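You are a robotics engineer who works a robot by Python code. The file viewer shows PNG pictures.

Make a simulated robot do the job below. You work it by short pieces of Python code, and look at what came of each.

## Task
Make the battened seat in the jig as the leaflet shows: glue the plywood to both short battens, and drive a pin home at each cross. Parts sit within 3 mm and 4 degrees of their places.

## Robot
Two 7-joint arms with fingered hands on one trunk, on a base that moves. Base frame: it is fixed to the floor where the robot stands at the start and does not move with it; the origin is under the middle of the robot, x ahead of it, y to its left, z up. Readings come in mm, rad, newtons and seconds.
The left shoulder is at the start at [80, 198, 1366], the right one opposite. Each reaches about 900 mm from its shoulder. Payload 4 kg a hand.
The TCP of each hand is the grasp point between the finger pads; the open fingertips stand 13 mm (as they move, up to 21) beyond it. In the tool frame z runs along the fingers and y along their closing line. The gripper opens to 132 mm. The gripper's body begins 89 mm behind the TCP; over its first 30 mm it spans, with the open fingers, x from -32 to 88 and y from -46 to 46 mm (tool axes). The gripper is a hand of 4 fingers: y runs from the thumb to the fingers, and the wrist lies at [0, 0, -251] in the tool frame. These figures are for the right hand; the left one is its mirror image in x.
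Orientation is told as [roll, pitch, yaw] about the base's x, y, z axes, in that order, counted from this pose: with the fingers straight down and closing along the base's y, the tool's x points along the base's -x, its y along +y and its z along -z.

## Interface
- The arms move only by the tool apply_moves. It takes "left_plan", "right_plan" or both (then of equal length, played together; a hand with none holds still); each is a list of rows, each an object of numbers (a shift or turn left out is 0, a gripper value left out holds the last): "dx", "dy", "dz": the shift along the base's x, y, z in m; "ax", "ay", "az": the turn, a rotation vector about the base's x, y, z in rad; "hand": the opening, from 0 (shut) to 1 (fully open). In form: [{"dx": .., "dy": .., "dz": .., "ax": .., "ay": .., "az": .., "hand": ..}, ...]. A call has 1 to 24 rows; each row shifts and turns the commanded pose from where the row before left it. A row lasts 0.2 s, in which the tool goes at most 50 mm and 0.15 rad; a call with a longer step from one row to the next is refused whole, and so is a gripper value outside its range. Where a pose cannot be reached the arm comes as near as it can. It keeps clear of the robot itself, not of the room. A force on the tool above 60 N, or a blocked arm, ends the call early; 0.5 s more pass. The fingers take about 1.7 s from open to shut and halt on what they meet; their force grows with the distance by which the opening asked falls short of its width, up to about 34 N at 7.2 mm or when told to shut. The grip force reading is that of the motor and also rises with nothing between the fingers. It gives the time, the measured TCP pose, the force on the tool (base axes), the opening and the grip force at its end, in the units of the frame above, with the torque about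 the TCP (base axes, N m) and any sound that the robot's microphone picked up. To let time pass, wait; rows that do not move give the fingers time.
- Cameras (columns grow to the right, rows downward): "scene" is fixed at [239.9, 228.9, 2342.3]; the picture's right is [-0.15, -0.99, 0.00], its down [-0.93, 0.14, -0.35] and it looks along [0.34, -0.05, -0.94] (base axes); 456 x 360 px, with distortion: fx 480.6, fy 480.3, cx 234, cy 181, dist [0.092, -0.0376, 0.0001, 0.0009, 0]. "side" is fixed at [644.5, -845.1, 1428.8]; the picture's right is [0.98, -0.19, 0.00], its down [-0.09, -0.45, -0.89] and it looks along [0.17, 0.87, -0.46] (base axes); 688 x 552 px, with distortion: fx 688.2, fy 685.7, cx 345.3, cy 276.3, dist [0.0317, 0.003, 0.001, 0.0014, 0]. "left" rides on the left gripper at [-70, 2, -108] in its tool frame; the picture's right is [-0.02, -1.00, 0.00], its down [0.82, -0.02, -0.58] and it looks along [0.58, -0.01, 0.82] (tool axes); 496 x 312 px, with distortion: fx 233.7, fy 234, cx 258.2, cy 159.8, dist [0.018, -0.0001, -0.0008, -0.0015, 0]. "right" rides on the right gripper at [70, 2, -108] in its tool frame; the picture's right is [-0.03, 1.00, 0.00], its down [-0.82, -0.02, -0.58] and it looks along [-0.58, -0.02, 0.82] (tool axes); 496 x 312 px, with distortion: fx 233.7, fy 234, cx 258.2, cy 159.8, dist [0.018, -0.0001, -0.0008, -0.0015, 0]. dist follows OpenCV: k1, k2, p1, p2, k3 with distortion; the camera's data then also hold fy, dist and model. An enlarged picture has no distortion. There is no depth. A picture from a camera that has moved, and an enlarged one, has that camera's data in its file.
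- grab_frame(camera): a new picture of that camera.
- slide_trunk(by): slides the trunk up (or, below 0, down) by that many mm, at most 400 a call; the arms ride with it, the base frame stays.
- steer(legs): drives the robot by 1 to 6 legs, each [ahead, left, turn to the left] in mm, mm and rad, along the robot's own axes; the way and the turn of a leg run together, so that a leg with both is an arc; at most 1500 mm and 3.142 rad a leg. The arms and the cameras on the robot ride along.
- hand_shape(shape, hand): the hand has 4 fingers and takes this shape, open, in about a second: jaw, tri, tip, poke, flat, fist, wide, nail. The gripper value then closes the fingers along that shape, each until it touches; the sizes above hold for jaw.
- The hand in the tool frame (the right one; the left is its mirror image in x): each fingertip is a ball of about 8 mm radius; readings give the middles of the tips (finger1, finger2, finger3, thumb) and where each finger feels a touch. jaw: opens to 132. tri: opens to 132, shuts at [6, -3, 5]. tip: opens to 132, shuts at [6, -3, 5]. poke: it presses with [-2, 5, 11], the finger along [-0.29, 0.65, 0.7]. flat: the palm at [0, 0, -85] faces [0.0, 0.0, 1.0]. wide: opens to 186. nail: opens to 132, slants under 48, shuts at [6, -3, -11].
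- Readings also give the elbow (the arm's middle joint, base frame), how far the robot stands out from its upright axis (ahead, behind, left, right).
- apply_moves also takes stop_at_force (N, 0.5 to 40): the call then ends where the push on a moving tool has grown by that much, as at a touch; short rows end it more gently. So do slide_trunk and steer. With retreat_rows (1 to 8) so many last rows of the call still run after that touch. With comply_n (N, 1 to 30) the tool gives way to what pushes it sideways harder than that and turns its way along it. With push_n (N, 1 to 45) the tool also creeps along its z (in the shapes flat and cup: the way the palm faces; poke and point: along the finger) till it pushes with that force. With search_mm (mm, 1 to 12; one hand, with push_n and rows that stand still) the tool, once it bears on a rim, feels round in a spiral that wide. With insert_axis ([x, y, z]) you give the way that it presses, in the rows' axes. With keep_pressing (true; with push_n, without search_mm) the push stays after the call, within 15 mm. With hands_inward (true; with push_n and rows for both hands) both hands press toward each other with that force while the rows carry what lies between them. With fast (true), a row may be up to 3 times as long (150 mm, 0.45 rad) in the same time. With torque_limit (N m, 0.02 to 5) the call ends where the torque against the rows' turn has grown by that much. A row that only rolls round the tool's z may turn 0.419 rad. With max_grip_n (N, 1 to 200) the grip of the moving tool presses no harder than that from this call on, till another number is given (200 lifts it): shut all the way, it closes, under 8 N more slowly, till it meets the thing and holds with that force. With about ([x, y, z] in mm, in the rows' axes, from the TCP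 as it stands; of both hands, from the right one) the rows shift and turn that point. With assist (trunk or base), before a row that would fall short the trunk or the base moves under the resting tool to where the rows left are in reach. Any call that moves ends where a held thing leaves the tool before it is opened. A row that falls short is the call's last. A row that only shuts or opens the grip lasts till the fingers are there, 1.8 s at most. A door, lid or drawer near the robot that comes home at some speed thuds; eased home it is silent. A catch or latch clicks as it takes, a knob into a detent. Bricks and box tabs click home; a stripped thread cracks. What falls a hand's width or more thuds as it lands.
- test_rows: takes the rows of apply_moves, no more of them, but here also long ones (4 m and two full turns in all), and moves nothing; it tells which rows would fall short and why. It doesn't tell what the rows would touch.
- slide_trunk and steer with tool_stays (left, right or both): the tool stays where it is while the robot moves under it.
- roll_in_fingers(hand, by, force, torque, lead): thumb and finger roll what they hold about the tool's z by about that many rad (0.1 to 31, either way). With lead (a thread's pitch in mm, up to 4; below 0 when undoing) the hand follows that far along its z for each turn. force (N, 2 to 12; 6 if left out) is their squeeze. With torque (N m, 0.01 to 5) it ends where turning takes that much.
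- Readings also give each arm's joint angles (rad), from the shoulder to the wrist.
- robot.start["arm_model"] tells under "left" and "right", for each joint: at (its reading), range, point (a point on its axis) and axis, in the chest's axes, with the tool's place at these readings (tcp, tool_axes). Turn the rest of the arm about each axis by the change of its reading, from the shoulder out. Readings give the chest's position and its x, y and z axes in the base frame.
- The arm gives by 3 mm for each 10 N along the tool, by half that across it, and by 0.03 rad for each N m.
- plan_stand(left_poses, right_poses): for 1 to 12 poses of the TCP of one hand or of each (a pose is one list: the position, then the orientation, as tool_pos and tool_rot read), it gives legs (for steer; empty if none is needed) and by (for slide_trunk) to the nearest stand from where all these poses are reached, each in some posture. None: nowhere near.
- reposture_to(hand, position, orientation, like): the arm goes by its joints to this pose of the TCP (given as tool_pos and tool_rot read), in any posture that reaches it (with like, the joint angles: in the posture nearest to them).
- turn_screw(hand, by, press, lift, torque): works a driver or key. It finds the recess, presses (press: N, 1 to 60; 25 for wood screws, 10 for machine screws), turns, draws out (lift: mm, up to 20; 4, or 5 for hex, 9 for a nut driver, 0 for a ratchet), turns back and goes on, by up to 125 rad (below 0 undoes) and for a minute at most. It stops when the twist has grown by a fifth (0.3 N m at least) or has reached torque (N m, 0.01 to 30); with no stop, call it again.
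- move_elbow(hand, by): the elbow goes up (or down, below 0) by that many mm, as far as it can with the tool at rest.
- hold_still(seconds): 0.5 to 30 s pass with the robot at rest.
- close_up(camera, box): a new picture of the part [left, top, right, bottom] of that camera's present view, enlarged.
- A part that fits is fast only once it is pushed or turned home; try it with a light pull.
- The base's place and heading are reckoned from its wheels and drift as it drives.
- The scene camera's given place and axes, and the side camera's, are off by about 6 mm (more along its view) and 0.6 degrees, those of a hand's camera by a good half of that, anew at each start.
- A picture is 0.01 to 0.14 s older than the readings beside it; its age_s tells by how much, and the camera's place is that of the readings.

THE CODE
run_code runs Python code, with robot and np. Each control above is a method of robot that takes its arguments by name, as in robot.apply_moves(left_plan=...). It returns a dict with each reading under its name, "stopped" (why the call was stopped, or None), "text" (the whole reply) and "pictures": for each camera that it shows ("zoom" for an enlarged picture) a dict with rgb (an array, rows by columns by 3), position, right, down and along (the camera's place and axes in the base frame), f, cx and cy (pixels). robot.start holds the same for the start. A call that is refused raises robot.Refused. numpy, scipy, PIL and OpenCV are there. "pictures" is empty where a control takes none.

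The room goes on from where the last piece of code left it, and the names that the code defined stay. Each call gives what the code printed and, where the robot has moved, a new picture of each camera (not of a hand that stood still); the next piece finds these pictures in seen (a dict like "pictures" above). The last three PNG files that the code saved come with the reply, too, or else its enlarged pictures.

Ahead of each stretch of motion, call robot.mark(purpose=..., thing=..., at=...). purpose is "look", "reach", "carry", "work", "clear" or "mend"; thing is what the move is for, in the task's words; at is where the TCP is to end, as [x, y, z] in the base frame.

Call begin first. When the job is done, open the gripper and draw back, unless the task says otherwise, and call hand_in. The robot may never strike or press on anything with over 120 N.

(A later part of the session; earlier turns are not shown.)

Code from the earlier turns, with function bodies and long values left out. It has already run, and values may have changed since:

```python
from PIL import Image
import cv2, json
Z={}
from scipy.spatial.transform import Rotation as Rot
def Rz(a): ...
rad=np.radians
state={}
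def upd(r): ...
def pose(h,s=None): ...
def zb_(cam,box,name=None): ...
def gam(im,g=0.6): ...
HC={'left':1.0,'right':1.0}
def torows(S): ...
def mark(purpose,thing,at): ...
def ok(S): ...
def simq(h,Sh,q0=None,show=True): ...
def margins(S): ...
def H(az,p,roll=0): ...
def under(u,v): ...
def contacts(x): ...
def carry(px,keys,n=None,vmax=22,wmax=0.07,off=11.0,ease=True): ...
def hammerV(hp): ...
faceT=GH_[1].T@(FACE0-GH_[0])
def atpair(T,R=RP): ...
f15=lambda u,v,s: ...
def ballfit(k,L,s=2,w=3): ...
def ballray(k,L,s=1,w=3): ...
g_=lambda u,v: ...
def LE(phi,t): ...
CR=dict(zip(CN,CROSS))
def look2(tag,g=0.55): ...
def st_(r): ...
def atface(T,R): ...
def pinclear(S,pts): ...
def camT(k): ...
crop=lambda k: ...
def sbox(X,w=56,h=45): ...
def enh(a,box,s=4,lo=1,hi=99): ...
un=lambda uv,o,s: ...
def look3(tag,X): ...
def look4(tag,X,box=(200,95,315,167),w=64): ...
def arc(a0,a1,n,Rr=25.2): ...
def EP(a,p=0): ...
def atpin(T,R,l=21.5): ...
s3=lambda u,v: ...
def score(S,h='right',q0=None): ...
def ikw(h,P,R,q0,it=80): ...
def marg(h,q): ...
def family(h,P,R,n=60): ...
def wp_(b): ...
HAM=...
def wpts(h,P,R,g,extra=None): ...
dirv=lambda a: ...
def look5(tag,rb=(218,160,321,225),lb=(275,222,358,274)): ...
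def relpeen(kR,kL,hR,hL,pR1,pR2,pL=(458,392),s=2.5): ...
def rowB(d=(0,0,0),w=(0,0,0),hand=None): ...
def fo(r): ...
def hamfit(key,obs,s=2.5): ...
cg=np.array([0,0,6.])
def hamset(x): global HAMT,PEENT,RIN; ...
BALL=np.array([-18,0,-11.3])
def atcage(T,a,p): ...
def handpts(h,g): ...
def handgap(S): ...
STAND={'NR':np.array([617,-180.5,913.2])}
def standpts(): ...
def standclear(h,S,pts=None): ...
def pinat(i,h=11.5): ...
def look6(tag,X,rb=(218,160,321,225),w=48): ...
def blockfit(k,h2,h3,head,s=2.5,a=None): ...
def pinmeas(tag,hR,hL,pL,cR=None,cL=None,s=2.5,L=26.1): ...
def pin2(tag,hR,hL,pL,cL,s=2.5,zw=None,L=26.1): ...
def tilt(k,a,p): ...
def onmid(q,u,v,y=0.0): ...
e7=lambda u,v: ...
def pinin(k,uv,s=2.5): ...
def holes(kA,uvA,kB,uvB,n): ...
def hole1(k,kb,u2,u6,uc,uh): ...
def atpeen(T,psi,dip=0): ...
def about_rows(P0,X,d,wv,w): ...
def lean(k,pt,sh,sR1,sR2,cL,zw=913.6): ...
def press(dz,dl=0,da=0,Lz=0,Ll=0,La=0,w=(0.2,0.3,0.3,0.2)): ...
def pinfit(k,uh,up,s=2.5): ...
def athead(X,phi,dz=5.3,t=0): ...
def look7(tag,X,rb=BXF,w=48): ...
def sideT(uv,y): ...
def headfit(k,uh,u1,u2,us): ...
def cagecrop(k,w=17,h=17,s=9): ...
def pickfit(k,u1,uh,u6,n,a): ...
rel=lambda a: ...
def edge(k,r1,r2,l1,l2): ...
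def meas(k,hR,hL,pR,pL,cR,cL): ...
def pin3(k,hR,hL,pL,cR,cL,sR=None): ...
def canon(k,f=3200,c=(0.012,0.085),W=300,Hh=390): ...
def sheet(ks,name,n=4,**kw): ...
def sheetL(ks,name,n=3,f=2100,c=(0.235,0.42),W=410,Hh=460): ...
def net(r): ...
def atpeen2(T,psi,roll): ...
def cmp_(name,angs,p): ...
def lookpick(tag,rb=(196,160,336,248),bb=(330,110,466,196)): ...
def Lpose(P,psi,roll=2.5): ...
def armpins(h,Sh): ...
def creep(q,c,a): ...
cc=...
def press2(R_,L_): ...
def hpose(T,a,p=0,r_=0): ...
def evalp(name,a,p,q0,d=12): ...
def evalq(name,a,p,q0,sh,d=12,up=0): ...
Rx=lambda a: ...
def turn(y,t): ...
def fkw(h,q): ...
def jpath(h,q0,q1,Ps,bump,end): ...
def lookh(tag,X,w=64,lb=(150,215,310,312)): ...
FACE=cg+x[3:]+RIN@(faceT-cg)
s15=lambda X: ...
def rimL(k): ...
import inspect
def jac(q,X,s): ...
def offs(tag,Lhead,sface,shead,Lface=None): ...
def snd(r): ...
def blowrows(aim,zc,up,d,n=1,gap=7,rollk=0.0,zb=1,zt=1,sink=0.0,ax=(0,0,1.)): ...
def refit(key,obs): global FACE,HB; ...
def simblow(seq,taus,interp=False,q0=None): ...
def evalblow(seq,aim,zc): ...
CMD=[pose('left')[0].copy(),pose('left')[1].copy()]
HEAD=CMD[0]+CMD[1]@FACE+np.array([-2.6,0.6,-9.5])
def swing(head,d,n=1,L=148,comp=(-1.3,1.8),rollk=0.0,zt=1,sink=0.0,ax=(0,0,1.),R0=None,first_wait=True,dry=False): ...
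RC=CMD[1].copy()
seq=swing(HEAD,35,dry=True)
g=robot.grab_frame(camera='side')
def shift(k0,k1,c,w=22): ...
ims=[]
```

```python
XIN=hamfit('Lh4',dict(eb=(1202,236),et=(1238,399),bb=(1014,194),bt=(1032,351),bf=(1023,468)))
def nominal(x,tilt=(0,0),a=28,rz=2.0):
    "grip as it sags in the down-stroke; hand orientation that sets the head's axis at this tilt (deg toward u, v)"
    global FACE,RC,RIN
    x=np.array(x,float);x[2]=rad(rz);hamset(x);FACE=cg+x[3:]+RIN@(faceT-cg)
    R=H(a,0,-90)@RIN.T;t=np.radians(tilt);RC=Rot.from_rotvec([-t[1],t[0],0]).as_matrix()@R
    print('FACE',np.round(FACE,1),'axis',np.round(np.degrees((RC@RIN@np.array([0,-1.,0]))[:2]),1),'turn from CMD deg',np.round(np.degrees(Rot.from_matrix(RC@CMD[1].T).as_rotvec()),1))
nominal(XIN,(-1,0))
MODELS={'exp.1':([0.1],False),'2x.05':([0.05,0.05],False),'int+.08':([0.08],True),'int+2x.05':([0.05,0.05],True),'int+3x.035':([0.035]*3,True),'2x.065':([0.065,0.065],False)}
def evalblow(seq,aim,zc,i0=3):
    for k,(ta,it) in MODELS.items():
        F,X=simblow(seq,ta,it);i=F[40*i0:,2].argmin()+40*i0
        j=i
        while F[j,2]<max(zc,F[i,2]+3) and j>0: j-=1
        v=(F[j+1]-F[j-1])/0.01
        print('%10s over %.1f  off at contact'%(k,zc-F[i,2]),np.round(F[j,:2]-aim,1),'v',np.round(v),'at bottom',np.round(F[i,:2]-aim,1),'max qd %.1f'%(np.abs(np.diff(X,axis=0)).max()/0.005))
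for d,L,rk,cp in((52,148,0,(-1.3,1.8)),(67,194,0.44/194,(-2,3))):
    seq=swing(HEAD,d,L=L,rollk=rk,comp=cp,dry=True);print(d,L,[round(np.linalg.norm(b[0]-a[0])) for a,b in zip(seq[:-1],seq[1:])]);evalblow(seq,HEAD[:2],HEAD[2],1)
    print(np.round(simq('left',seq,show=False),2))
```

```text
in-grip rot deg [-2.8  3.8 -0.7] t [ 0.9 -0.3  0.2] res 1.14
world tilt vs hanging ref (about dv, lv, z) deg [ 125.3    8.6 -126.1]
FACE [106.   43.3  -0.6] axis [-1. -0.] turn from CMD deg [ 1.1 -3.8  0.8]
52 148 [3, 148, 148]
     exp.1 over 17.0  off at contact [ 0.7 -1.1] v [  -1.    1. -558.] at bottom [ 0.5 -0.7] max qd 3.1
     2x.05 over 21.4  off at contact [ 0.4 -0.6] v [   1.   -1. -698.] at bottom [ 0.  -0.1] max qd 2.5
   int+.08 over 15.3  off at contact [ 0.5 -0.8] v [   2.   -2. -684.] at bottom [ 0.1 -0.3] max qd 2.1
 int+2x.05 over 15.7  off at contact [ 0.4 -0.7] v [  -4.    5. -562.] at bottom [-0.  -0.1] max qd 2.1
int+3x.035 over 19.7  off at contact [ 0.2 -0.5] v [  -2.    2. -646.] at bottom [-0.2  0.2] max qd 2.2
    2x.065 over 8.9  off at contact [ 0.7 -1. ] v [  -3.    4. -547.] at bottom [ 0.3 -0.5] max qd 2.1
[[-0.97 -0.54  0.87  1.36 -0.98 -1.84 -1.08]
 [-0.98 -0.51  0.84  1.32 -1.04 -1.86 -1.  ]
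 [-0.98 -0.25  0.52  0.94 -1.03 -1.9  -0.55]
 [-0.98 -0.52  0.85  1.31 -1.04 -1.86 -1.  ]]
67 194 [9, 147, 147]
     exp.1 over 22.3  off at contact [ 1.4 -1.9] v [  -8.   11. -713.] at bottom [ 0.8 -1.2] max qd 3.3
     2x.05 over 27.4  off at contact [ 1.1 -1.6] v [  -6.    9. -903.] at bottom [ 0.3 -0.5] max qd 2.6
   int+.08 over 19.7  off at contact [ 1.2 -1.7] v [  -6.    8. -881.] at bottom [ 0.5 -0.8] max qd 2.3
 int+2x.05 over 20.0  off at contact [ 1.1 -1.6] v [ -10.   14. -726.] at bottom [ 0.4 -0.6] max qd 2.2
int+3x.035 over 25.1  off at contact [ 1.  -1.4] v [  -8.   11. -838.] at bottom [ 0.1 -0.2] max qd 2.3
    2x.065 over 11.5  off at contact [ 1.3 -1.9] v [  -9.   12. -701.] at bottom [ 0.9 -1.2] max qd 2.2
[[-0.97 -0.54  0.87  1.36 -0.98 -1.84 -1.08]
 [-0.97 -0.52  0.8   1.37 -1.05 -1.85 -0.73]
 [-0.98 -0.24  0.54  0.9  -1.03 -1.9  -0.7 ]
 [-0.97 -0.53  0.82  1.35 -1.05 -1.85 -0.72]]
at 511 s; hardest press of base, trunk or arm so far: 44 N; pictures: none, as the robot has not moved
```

```python
def look2(tag,X):
    Z['L'+tag]=zb_('left',[150,215,320,312]);Z['s'+tag]=zb_('side',sbox(np.array(X,float),64,51))
    a=gam(Z['L'+tag]['rgb'],0.8);b=gam(Z['s'+tag]['rgb'],0.85)
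    print(a.shape,b.shape)
r=swing(HEAD+(0,0,-0.2),70,L=194,rollk=0.44/194,comp=(-3,4.3))
print(state['left_fingertips'])
lookh('h5',STAND['NR']+(0,0,20),lb=(160,215,320,312))
```

```text
t 512.5 stopped None pose-cmd [ 0.8 -0.3 -3.2] gap 19.9 touch [[-19.0, 12.9, 5.6], [18.1, 9.9, 2.3], [19.3, -13.8, 4.7], [-17.7, -10.5, 4.9]]
  > hardest press of base, trunk or arm so far: 44 N
  > stops so far: 3
[[-18.2, 16.0, 4.6], [17.8, 13.5, 2.1], [18.0, -19.3, 5.0], [-18.3, -16.6, 6.1]]
at 512 s; hardest press of base, trunk or arm so far: 44 N; pictures: scene, left, side, z2.png, z3.png
```

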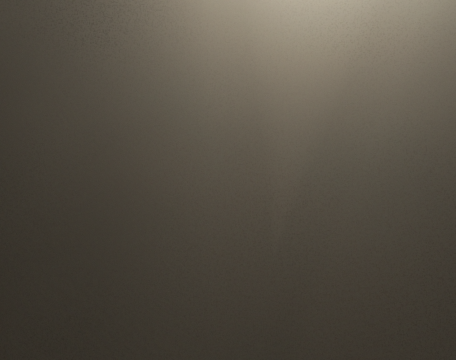

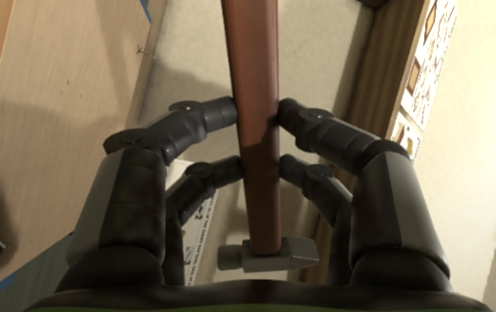

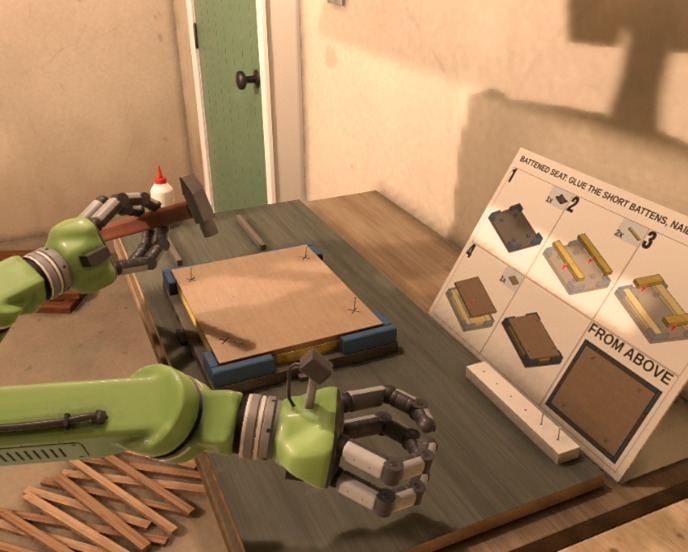

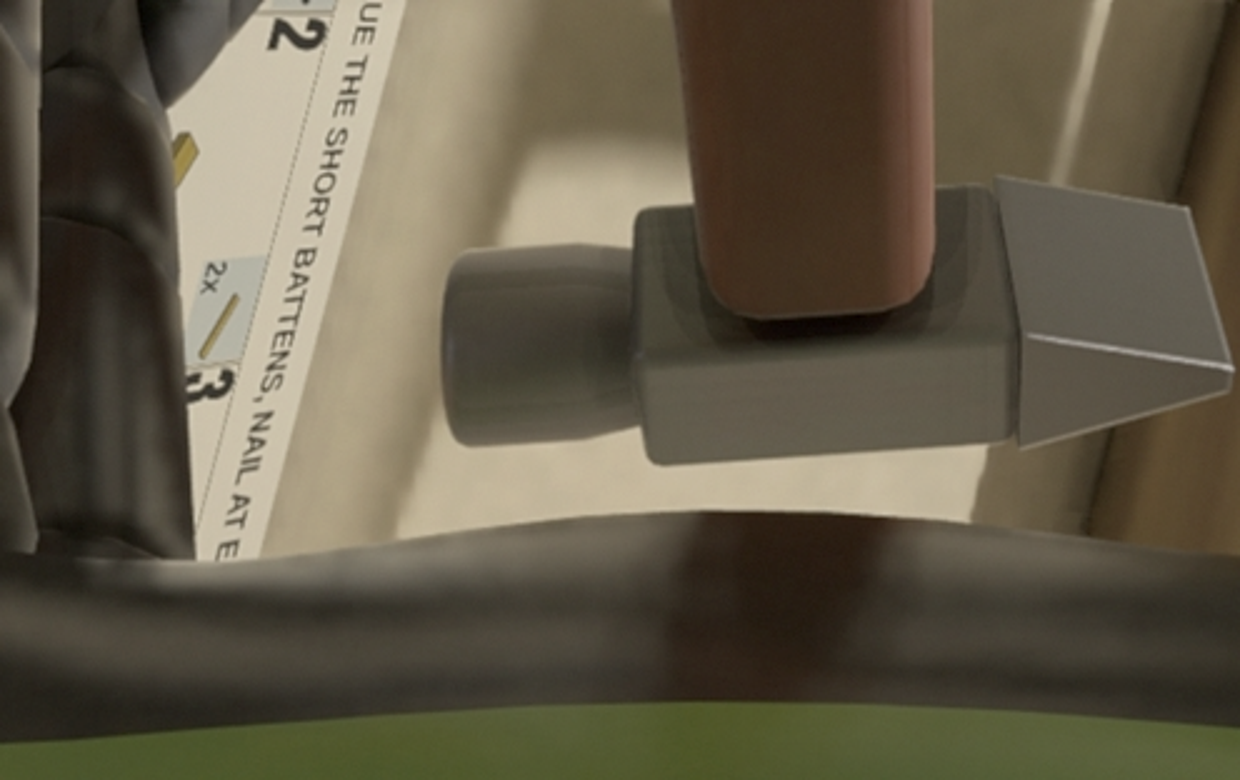

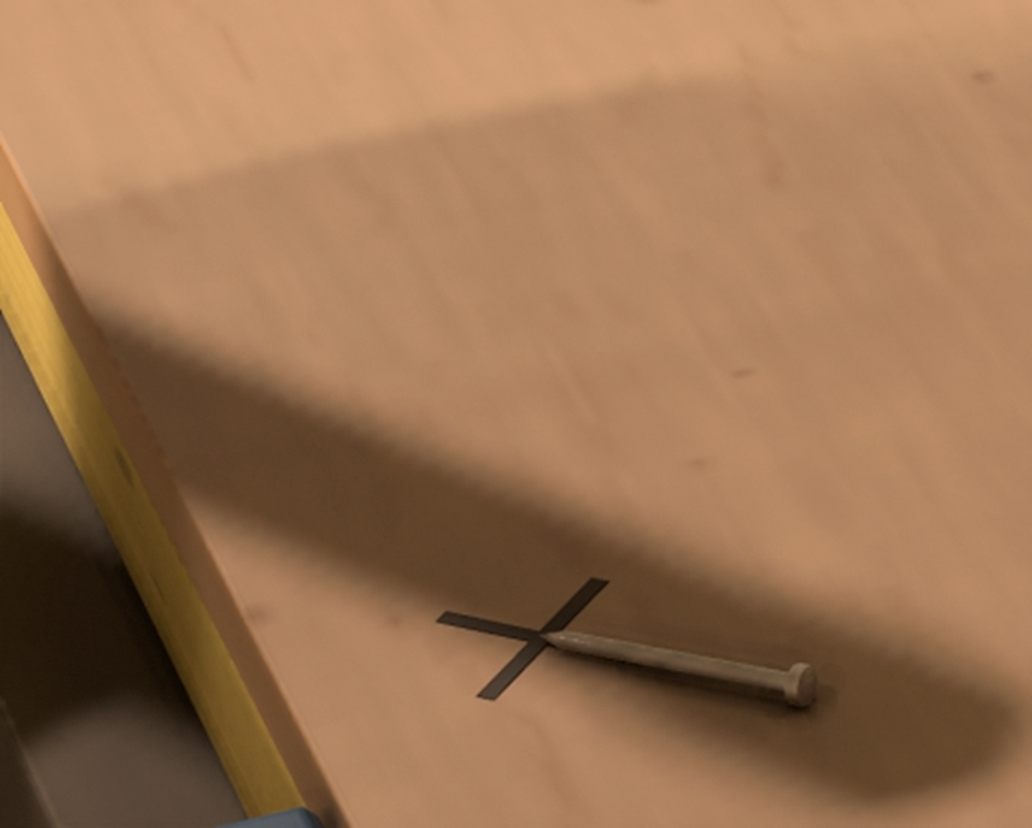

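```python
import linecache
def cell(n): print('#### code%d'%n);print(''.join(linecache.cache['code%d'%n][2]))
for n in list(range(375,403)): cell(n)
```

```text
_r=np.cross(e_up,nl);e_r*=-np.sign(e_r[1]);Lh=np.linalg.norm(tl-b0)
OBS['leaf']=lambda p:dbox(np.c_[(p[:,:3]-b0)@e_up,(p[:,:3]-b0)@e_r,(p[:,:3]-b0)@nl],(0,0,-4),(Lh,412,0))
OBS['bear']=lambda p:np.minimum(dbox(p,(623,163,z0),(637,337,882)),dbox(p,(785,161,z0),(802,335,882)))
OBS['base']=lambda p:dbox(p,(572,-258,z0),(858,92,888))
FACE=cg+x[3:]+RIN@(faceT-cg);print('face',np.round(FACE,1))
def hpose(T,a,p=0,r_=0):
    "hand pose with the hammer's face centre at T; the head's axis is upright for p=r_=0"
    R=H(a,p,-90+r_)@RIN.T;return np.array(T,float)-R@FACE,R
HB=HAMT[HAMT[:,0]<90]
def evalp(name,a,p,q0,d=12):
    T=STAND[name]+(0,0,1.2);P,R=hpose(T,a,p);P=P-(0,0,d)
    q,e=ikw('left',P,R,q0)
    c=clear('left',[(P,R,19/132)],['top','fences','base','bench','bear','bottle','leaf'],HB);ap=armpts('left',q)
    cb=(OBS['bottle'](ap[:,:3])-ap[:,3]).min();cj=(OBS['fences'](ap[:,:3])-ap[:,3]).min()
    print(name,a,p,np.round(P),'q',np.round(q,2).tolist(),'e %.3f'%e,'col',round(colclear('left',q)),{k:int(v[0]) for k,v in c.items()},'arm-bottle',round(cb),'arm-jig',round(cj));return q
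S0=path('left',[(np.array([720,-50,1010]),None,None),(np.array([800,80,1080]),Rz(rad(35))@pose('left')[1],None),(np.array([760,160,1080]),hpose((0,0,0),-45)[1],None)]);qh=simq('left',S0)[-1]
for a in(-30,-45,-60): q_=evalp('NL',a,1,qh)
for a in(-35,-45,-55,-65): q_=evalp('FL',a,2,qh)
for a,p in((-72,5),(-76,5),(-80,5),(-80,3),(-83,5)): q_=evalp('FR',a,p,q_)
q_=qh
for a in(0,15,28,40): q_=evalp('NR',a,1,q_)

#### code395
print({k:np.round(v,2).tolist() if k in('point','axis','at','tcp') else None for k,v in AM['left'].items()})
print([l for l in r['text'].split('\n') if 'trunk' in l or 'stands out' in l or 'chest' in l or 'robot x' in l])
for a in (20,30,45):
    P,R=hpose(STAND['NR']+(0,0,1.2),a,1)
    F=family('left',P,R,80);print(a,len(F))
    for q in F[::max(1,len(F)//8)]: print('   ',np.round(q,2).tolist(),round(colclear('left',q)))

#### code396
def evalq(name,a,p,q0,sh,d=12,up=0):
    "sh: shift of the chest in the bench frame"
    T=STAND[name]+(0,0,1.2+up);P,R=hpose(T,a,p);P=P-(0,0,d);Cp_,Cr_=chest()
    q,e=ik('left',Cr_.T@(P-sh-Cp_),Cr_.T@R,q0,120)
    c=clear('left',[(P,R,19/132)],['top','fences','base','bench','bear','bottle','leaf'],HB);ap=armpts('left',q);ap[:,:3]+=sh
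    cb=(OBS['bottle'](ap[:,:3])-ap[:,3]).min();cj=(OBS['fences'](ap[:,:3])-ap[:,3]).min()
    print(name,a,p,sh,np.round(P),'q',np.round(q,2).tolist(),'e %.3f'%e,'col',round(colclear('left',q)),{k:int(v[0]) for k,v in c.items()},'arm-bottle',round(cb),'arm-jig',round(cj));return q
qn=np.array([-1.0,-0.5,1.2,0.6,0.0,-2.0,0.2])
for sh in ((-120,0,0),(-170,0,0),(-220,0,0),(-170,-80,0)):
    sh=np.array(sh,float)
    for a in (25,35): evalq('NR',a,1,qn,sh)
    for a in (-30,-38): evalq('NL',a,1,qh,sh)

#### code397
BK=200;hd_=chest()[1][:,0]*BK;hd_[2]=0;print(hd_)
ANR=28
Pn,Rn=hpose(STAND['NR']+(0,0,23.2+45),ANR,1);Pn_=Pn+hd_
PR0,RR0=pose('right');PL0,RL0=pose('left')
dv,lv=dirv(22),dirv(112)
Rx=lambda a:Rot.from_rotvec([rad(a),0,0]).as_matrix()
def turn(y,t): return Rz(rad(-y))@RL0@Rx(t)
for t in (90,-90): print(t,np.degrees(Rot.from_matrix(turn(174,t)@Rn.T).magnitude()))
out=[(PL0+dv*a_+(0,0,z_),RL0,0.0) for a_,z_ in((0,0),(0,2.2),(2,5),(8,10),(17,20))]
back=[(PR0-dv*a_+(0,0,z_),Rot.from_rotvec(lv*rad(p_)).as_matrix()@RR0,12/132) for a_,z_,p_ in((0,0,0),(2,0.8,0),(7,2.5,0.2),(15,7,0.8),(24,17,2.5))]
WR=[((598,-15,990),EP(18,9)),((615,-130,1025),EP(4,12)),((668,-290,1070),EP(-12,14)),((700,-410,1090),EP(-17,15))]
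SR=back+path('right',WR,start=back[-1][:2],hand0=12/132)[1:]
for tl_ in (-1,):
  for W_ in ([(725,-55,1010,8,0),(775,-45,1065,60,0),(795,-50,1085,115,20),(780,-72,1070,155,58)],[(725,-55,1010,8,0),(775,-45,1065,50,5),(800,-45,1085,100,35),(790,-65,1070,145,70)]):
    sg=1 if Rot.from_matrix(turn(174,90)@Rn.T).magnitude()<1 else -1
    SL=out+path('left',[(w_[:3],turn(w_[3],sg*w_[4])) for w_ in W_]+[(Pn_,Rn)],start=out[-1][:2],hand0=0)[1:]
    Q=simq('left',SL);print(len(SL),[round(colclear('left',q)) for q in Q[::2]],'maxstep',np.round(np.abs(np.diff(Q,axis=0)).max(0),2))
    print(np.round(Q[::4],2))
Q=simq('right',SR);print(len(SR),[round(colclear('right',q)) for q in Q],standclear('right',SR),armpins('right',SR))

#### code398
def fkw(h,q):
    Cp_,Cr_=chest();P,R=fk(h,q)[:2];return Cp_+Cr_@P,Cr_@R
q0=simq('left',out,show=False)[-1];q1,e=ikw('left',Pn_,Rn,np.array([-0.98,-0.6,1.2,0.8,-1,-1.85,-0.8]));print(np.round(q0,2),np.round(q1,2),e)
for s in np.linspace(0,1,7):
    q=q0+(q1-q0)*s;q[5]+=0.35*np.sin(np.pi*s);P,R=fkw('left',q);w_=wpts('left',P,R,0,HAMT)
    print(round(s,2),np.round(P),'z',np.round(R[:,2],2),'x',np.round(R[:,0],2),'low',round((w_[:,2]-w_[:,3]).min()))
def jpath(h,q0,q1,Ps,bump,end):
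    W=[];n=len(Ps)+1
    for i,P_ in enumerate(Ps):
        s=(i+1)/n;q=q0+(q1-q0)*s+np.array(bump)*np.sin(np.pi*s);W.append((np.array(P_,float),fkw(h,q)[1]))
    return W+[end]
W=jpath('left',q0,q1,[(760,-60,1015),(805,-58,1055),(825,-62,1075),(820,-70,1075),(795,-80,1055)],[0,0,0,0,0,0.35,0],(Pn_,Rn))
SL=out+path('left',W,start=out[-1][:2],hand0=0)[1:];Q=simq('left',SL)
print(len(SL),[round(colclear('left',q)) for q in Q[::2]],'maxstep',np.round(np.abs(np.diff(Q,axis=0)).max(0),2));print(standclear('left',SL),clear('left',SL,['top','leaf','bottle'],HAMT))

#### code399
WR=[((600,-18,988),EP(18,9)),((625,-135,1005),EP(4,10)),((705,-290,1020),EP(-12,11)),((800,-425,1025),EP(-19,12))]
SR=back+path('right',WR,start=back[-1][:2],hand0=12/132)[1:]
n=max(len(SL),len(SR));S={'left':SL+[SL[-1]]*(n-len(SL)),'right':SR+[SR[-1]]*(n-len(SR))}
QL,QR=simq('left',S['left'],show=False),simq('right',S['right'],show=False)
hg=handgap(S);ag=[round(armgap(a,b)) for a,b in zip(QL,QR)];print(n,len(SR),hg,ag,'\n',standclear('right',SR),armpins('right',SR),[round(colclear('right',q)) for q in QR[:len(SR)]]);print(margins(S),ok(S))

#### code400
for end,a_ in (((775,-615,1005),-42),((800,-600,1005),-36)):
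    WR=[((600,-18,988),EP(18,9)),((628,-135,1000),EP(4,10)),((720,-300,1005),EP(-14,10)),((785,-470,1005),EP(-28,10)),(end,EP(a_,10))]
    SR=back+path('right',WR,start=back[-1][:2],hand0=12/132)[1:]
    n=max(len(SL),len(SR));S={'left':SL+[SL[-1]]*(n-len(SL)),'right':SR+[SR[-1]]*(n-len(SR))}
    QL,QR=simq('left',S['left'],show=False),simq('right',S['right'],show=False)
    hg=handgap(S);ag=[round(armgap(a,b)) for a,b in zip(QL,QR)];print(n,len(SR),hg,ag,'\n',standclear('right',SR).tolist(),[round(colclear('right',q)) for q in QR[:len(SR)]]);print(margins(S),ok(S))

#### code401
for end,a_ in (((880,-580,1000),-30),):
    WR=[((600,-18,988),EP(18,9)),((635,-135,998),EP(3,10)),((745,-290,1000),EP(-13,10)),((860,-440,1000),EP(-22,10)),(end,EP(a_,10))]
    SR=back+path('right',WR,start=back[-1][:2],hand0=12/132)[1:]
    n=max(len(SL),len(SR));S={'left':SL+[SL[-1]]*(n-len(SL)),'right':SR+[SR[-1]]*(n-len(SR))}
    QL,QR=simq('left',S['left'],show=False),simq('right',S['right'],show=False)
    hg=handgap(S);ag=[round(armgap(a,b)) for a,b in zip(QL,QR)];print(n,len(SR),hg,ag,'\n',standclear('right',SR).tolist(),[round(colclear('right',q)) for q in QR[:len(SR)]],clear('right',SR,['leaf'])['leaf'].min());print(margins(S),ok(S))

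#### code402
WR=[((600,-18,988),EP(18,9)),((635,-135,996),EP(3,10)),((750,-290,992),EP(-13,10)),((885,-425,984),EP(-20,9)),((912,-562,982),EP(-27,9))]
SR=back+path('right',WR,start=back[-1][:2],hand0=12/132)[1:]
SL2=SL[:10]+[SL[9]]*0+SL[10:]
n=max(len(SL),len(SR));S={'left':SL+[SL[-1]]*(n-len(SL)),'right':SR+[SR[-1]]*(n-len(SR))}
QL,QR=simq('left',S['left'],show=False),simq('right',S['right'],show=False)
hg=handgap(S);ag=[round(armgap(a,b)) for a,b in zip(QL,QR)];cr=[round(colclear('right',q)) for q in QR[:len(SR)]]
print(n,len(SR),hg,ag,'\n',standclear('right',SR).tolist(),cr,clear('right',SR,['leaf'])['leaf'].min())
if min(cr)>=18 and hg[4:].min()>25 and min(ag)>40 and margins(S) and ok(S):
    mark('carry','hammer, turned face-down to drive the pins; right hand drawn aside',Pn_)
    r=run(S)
at 512 s; hardest press of base, trunk or arm so far: 44 N; pictures: none, as the robot has not moved
```

```python
obs={k:(u+77.5,v) for k,(u,v) in dict(eb=(1188,207),et=(1232,369),bb=(998,177),bt=(1027,336),bf=(1021,448)).items()}
x5=hamfit('Lh5',dict(eb=(1188,207),et=(1232,369),bb=(998,177),bt=(1027,336),bf=(1021,448)));print(cg+x5[3:]+Rot.from_rotvec(x5[:3]).as_matrix()@(faceT-cg))
p=zb_('side',[150,225,400,400]);Z['sh5w']=p;Image.fromarray(gam(p['rgb'],0.85)).resize((1376,963),Image.BICUBIC).save('z1.png');print(p['rgb'].shape)
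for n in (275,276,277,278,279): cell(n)
```

```text
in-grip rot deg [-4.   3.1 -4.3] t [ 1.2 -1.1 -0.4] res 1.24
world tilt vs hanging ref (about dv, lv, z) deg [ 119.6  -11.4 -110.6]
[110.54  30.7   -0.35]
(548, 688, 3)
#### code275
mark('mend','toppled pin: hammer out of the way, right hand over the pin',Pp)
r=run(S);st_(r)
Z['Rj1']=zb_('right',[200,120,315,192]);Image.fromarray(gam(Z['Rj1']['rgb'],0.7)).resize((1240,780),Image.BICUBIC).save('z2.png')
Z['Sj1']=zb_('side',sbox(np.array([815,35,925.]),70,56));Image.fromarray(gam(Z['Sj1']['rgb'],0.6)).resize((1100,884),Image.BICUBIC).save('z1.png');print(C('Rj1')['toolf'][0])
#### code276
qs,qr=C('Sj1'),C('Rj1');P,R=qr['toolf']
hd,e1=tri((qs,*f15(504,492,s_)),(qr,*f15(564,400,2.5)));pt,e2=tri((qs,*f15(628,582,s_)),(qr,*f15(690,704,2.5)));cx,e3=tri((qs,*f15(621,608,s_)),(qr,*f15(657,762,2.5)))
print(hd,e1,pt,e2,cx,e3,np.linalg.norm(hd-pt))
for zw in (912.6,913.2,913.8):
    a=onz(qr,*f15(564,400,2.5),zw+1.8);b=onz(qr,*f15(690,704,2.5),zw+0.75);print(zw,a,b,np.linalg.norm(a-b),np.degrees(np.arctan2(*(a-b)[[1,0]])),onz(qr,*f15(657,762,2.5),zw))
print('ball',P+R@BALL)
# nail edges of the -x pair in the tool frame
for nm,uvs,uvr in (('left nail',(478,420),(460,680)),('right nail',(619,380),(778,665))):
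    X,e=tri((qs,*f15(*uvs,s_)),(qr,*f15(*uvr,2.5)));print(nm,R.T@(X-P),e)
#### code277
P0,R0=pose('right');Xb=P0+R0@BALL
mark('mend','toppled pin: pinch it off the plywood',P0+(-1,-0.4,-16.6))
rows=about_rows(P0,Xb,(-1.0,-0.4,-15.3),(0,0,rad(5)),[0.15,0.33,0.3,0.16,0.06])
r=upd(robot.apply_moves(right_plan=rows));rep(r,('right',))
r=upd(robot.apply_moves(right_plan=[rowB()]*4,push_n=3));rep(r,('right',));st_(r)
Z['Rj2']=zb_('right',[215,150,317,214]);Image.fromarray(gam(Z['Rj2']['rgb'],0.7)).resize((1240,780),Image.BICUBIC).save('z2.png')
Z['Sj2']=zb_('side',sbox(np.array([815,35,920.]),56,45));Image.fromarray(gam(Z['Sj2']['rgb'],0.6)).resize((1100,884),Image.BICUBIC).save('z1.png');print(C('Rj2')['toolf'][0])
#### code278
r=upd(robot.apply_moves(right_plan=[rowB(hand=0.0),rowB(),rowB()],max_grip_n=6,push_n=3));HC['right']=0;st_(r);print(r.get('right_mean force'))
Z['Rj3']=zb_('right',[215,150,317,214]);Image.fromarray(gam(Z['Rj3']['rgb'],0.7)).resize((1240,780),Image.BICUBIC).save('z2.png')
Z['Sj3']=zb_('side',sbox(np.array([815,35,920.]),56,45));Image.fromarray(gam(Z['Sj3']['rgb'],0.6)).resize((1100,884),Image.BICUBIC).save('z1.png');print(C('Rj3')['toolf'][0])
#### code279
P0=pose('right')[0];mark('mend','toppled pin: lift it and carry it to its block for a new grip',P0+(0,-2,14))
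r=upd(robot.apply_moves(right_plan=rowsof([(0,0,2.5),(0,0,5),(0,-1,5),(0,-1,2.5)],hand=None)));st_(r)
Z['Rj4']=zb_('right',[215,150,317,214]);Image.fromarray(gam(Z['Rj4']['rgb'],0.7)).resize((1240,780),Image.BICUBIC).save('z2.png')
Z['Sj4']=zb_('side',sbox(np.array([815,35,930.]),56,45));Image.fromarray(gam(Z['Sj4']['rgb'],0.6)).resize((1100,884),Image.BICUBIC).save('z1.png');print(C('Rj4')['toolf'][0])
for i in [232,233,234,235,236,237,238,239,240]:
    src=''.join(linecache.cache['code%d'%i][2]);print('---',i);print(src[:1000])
at 512 s; hardest press of base, trunk or arm so far: 44 N; pictures: z1.png
```

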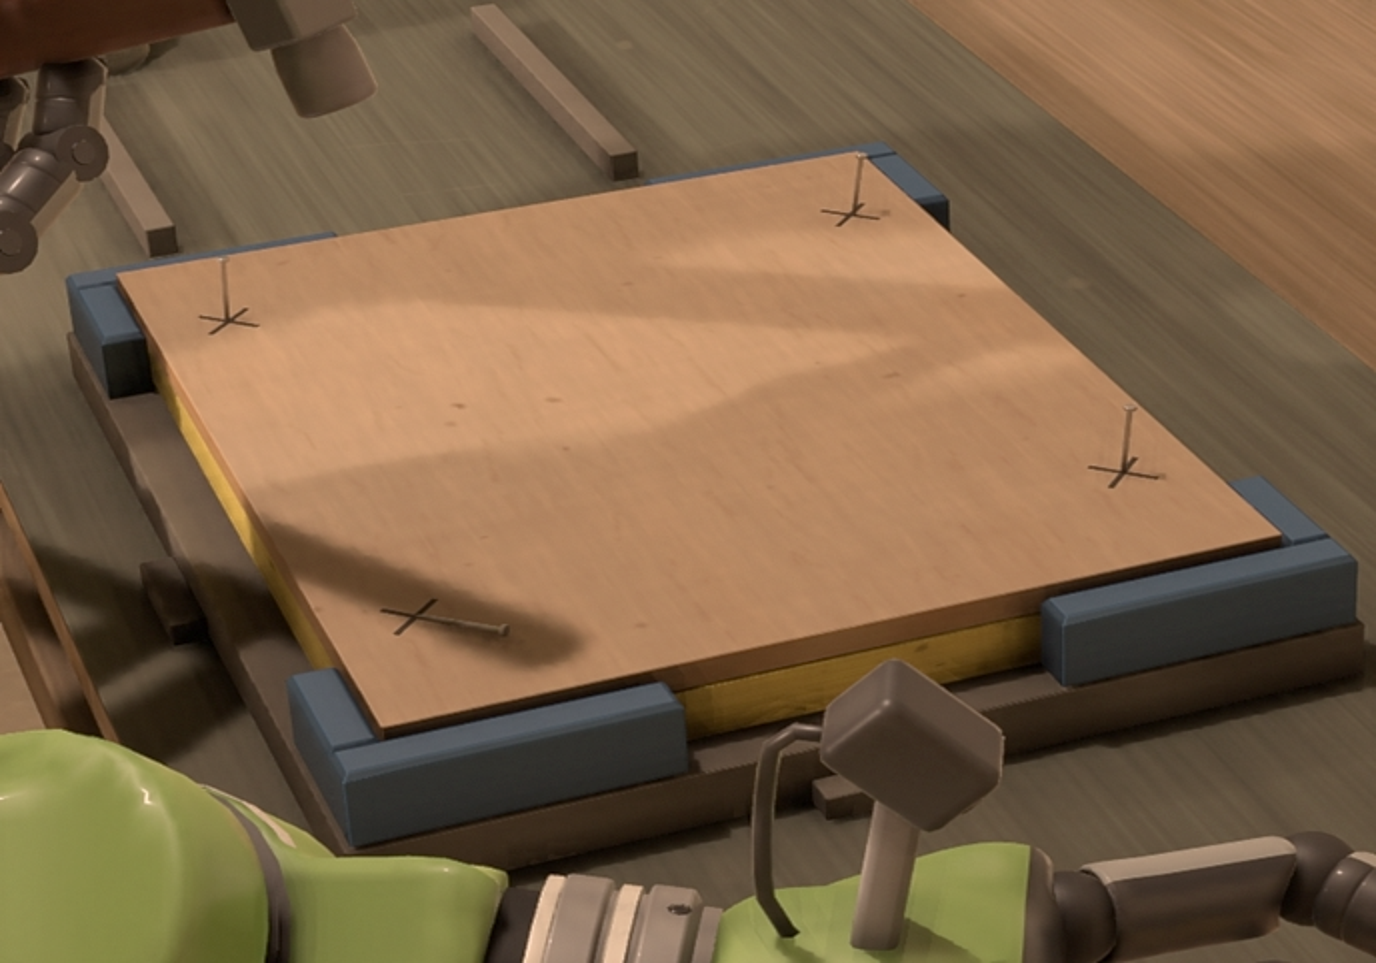

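```python
mark('mend','hammer, turned in the grip by the blow: centre it in the fingers',pose('left')[0])
r=upd(robot.apply_moves(left_plan=[rowB(hand=13/132),rowB(),rowB()]));HC['left']=13/132
print(r['t'],r['left_finger_gap'],r['left_grasp_force'],r['left_fingertips'],r.get('left_touch'))
Z['Lh6']=zb_('left',[160,215,320,312]);Image.fromarray(gam(Z['Lh6']['rgb'],0.8)).resize((1240,780),Image.BICUBIC).save('z2.png')
```

```text
513.9 19.9 32.5 [[-18.2, 16.0, 4.6], [17.8, 13.5, 2.1], [18.0, -19.3, 5.0], [-18.3, -16.6, 6.1]] [[-18.9, 12.7, 5.2], [17.7, 10.1, 3.2], [18.5, -14.3, 5.9], [-18.4, -11.2, 3.7]]
at 514 s; hardest press of base, trunk or arm so far: 44 N; pictures: scene, side, z2.png
```

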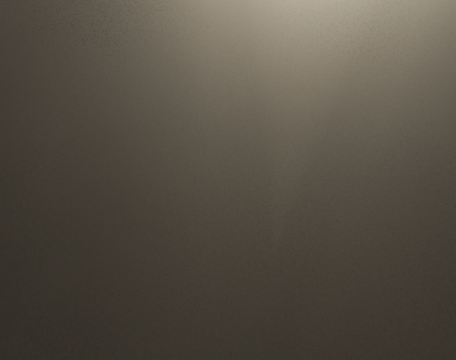

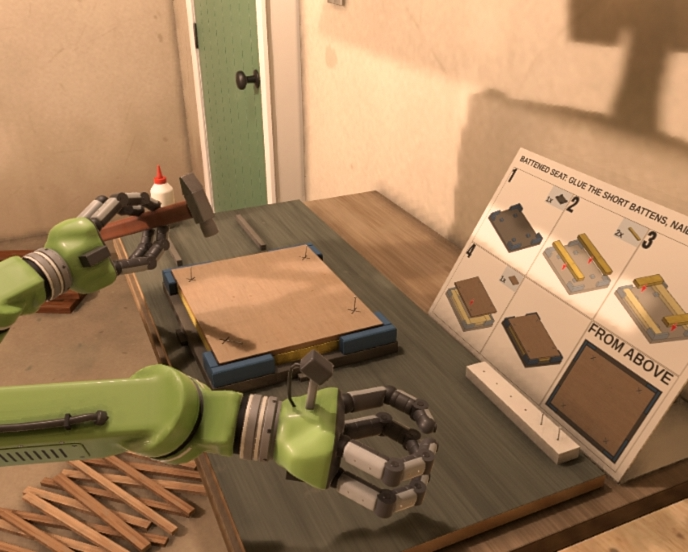

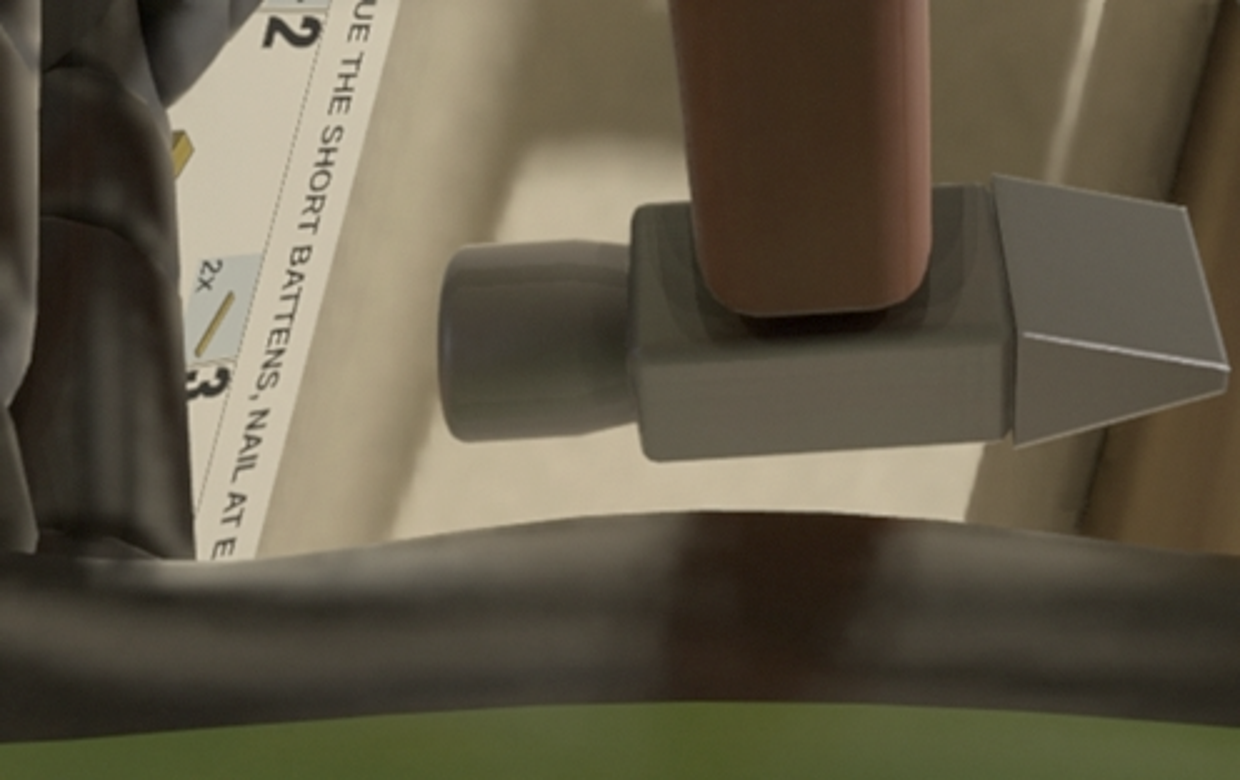

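```python
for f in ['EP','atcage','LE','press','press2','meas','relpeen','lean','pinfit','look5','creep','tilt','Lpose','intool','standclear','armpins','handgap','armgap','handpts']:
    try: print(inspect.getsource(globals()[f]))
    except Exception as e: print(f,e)
print(BALL,CR,cc)
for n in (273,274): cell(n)
print([k for k in Z if k[1] in 'mnpq'])
ims=[np.array(Image.fromarray(gam(Z[k]['rgb'],0.75)).resize((496,312))) for k in ('Rp6','Lp6','Rp8','Lp8','Rq2','Lq2','Rj3','Rj4')]
Image.fromarray(np.vstack([np.hstack(ims[i:i+2]) for i in range(0,8,2)])).save('z1.png')
```

```text
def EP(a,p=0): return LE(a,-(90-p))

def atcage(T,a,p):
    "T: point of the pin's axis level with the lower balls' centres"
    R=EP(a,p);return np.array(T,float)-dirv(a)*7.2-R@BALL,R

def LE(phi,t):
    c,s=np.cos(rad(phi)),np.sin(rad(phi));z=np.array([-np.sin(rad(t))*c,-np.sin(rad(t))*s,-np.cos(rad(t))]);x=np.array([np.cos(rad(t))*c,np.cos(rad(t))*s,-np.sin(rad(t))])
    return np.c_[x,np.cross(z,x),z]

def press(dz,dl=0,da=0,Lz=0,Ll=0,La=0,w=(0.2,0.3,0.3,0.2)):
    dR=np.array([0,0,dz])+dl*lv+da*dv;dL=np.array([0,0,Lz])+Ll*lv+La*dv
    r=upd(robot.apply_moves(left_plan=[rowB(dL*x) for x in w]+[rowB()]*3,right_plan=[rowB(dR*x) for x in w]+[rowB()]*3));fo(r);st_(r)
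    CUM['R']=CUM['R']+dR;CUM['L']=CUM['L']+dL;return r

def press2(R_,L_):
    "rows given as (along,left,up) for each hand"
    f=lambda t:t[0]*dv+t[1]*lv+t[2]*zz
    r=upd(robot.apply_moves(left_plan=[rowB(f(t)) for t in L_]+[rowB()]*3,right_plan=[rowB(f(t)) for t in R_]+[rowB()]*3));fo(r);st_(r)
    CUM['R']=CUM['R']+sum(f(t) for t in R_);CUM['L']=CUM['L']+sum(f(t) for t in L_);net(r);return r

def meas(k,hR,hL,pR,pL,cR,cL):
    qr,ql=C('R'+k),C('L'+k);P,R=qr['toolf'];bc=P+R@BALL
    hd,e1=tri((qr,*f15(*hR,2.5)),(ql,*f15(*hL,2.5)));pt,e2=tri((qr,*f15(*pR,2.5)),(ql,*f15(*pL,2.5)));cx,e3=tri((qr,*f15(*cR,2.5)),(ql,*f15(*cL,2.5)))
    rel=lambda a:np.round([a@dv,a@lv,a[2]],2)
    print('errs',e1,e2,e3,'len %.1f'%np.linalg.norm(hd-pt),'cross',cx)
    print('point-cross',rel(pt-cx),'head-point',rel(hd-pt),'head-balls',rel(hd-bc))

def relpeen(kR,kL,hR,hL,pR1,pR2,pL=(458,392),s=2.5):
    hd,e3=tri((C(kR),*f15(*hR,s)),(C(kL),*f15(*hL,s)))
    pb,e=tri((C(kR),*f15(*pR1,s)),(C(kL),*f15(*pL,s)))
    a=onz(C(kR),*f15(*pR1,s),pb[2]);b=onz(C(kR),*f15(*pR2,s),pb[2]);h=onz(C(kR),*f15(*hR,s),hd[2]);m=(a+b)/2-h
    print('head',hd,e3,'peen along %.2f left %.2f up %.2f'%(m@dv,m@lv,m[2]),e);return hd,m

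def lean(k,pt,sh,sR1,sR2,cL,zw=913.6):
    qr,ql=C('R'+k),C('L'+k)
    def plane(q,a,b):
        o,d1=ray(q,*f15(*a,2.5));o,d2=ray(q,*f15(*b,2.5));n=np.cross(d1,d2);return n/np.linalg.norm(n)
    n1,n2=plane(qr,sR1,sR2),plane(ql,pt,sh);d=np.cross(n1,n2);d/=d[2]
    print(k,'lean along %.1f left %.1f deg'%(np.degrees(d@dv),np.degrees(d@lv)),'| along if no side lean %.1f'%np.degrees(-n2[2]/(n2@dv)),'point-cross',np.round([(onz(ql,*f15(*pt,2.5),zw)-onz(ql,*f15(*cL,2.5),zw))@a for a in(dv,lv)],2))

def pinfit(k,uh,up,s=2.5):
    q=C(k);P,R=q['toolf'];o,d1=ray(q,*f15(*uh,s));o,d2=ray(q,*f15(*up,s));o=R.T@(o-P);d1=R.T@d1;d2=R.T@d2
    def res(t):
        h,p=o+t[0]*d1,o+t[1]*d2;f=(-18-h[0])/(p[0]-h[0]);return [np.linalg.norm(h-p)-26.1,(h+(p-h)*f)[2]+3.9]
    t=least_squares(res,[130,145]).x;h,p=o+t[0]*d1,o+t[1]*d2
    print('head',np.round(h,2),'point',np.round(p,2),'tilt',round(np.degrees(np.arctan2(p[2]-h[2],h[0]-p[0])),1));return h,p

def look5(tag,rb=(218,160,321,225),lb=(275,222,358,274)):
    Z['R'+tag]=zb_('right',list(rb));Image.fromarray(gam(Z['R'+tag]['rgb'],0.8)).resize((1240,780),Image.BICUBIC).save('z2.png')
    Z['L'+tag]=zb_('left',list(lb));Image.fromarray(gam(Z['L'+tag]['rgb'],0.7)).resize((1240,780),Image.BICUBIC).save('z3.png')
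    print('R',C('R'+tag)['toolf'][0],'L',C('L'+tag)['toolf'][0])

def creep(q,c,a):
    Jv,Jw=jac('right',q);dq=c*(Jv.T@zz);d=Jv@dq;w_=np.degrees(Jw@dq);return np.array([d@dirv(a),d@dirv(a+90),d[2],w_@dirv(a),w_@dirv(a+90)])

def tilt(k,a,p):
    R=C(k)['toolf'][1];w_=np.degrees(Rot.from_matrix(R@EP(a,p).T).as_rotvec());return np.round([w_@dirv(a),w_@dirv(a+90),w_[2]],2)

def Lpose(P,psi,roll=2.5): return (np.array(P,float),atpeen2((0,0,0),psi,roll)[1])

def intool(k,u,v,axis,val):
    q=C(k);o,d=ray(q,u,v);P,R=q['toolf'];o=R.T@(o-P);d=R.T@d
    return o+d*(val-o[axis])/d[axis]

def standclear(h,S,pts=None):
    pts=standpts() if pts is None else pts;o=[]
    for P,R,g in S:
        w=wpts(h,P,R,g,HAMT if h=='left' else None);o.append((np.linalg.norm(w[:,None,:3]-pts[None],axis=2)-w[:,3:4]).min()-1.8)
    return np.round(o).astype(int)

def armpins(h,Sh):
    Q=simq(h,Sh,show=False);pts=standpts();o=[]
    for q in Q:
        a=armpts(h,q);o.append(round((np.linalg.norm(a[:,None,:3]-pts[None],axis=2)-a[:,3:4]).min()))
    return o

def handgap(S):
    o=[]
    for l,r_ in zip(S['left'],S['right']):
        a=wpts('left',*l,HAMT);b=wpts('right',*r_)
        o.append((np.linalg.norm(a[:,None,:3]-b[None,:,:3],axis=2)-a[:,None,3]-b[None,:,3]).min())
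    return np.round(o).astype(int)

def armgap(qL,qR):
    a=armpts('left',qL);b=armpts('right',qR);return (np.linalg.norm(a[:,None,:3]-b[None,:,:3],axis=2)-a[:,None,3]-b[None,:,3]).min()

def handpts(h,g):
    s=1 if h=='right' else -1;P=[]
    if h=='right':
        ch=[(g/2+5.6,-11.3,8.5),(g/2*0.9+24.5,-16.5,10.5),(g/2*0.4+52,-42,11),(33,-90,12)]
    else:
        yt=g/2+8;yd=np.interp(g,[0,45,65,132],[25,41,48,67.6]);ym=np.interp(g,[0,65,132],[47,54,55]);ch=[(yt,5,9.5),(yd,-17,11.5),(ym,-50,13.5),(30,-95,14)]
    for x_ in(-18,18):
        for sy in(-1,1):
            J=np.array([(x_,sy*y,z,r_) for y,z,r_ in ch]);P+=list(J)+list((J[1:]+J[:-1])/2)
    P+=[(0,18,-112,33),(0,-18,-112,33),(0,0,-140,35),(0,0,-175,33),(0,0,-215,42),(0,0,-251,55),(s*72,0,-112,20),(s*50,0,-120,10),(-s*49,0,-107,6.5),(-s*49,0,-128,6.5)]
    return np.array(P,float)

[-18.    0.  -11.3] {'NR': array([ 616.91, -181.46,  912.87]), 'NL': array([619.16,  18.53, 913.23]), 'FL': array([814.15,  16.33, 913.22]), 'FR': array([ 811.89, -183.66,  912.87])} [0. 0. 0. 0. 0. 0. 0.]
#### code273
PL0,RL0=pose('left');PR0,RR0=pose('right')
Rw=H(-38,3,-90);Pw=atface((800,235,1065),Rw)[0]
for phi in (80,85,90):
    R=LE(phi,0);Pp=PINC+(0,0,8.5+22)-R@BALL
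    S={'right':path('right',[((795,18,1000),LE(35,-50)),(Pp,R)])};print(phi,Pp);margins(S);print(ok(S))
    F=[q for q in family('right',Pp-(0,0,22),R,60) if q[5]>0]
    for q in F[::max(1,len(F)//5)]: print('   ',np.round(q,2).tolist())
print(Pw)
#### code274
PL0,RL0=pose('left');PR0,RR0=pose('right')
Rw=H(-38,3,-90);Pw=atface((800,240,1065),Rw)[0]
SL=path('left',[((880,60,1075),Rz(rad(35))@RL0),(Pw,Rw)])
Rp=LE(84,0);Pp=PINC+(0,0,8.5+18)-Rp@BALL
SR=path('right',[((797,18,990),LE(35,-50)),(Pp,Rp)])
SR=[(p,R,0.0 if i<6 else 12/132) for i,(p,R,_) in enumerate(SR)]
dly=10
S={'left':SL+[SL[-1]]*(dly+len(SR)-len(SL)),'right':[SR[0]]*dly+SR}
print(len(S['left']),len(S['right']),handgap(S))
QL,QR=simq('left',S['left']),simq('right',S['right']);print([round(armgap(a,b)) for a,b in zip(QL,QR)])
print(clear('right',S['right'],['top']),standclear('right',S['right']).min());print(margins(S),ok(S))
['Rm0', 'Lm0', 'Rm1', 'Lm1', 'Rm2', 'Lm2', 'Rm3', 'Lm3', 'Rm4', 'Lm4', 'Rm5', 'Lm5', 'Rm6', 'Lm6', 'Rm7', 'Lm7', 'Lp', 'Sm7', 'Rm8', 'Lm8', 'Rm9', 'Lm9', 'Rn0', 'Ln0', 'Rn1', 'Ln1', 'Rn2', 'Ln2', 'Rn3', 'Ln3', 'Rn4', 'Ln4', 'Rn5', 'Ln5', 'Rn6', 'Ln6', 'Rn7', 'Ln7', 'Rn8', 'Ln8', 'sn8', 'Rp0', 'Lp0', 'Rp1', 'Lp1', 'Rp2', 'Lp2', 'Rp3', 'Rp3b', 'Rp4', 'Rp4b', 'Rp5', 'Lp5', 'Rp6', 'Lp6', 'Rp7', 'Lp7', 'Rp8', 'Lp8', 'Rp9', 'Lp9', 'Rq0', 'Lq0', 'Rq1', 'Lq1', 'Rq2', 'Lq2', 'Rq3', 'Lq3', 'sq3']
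at 514 s; hardest press of base, trunk or arm so far: 44 N; pictures: z1.png
```

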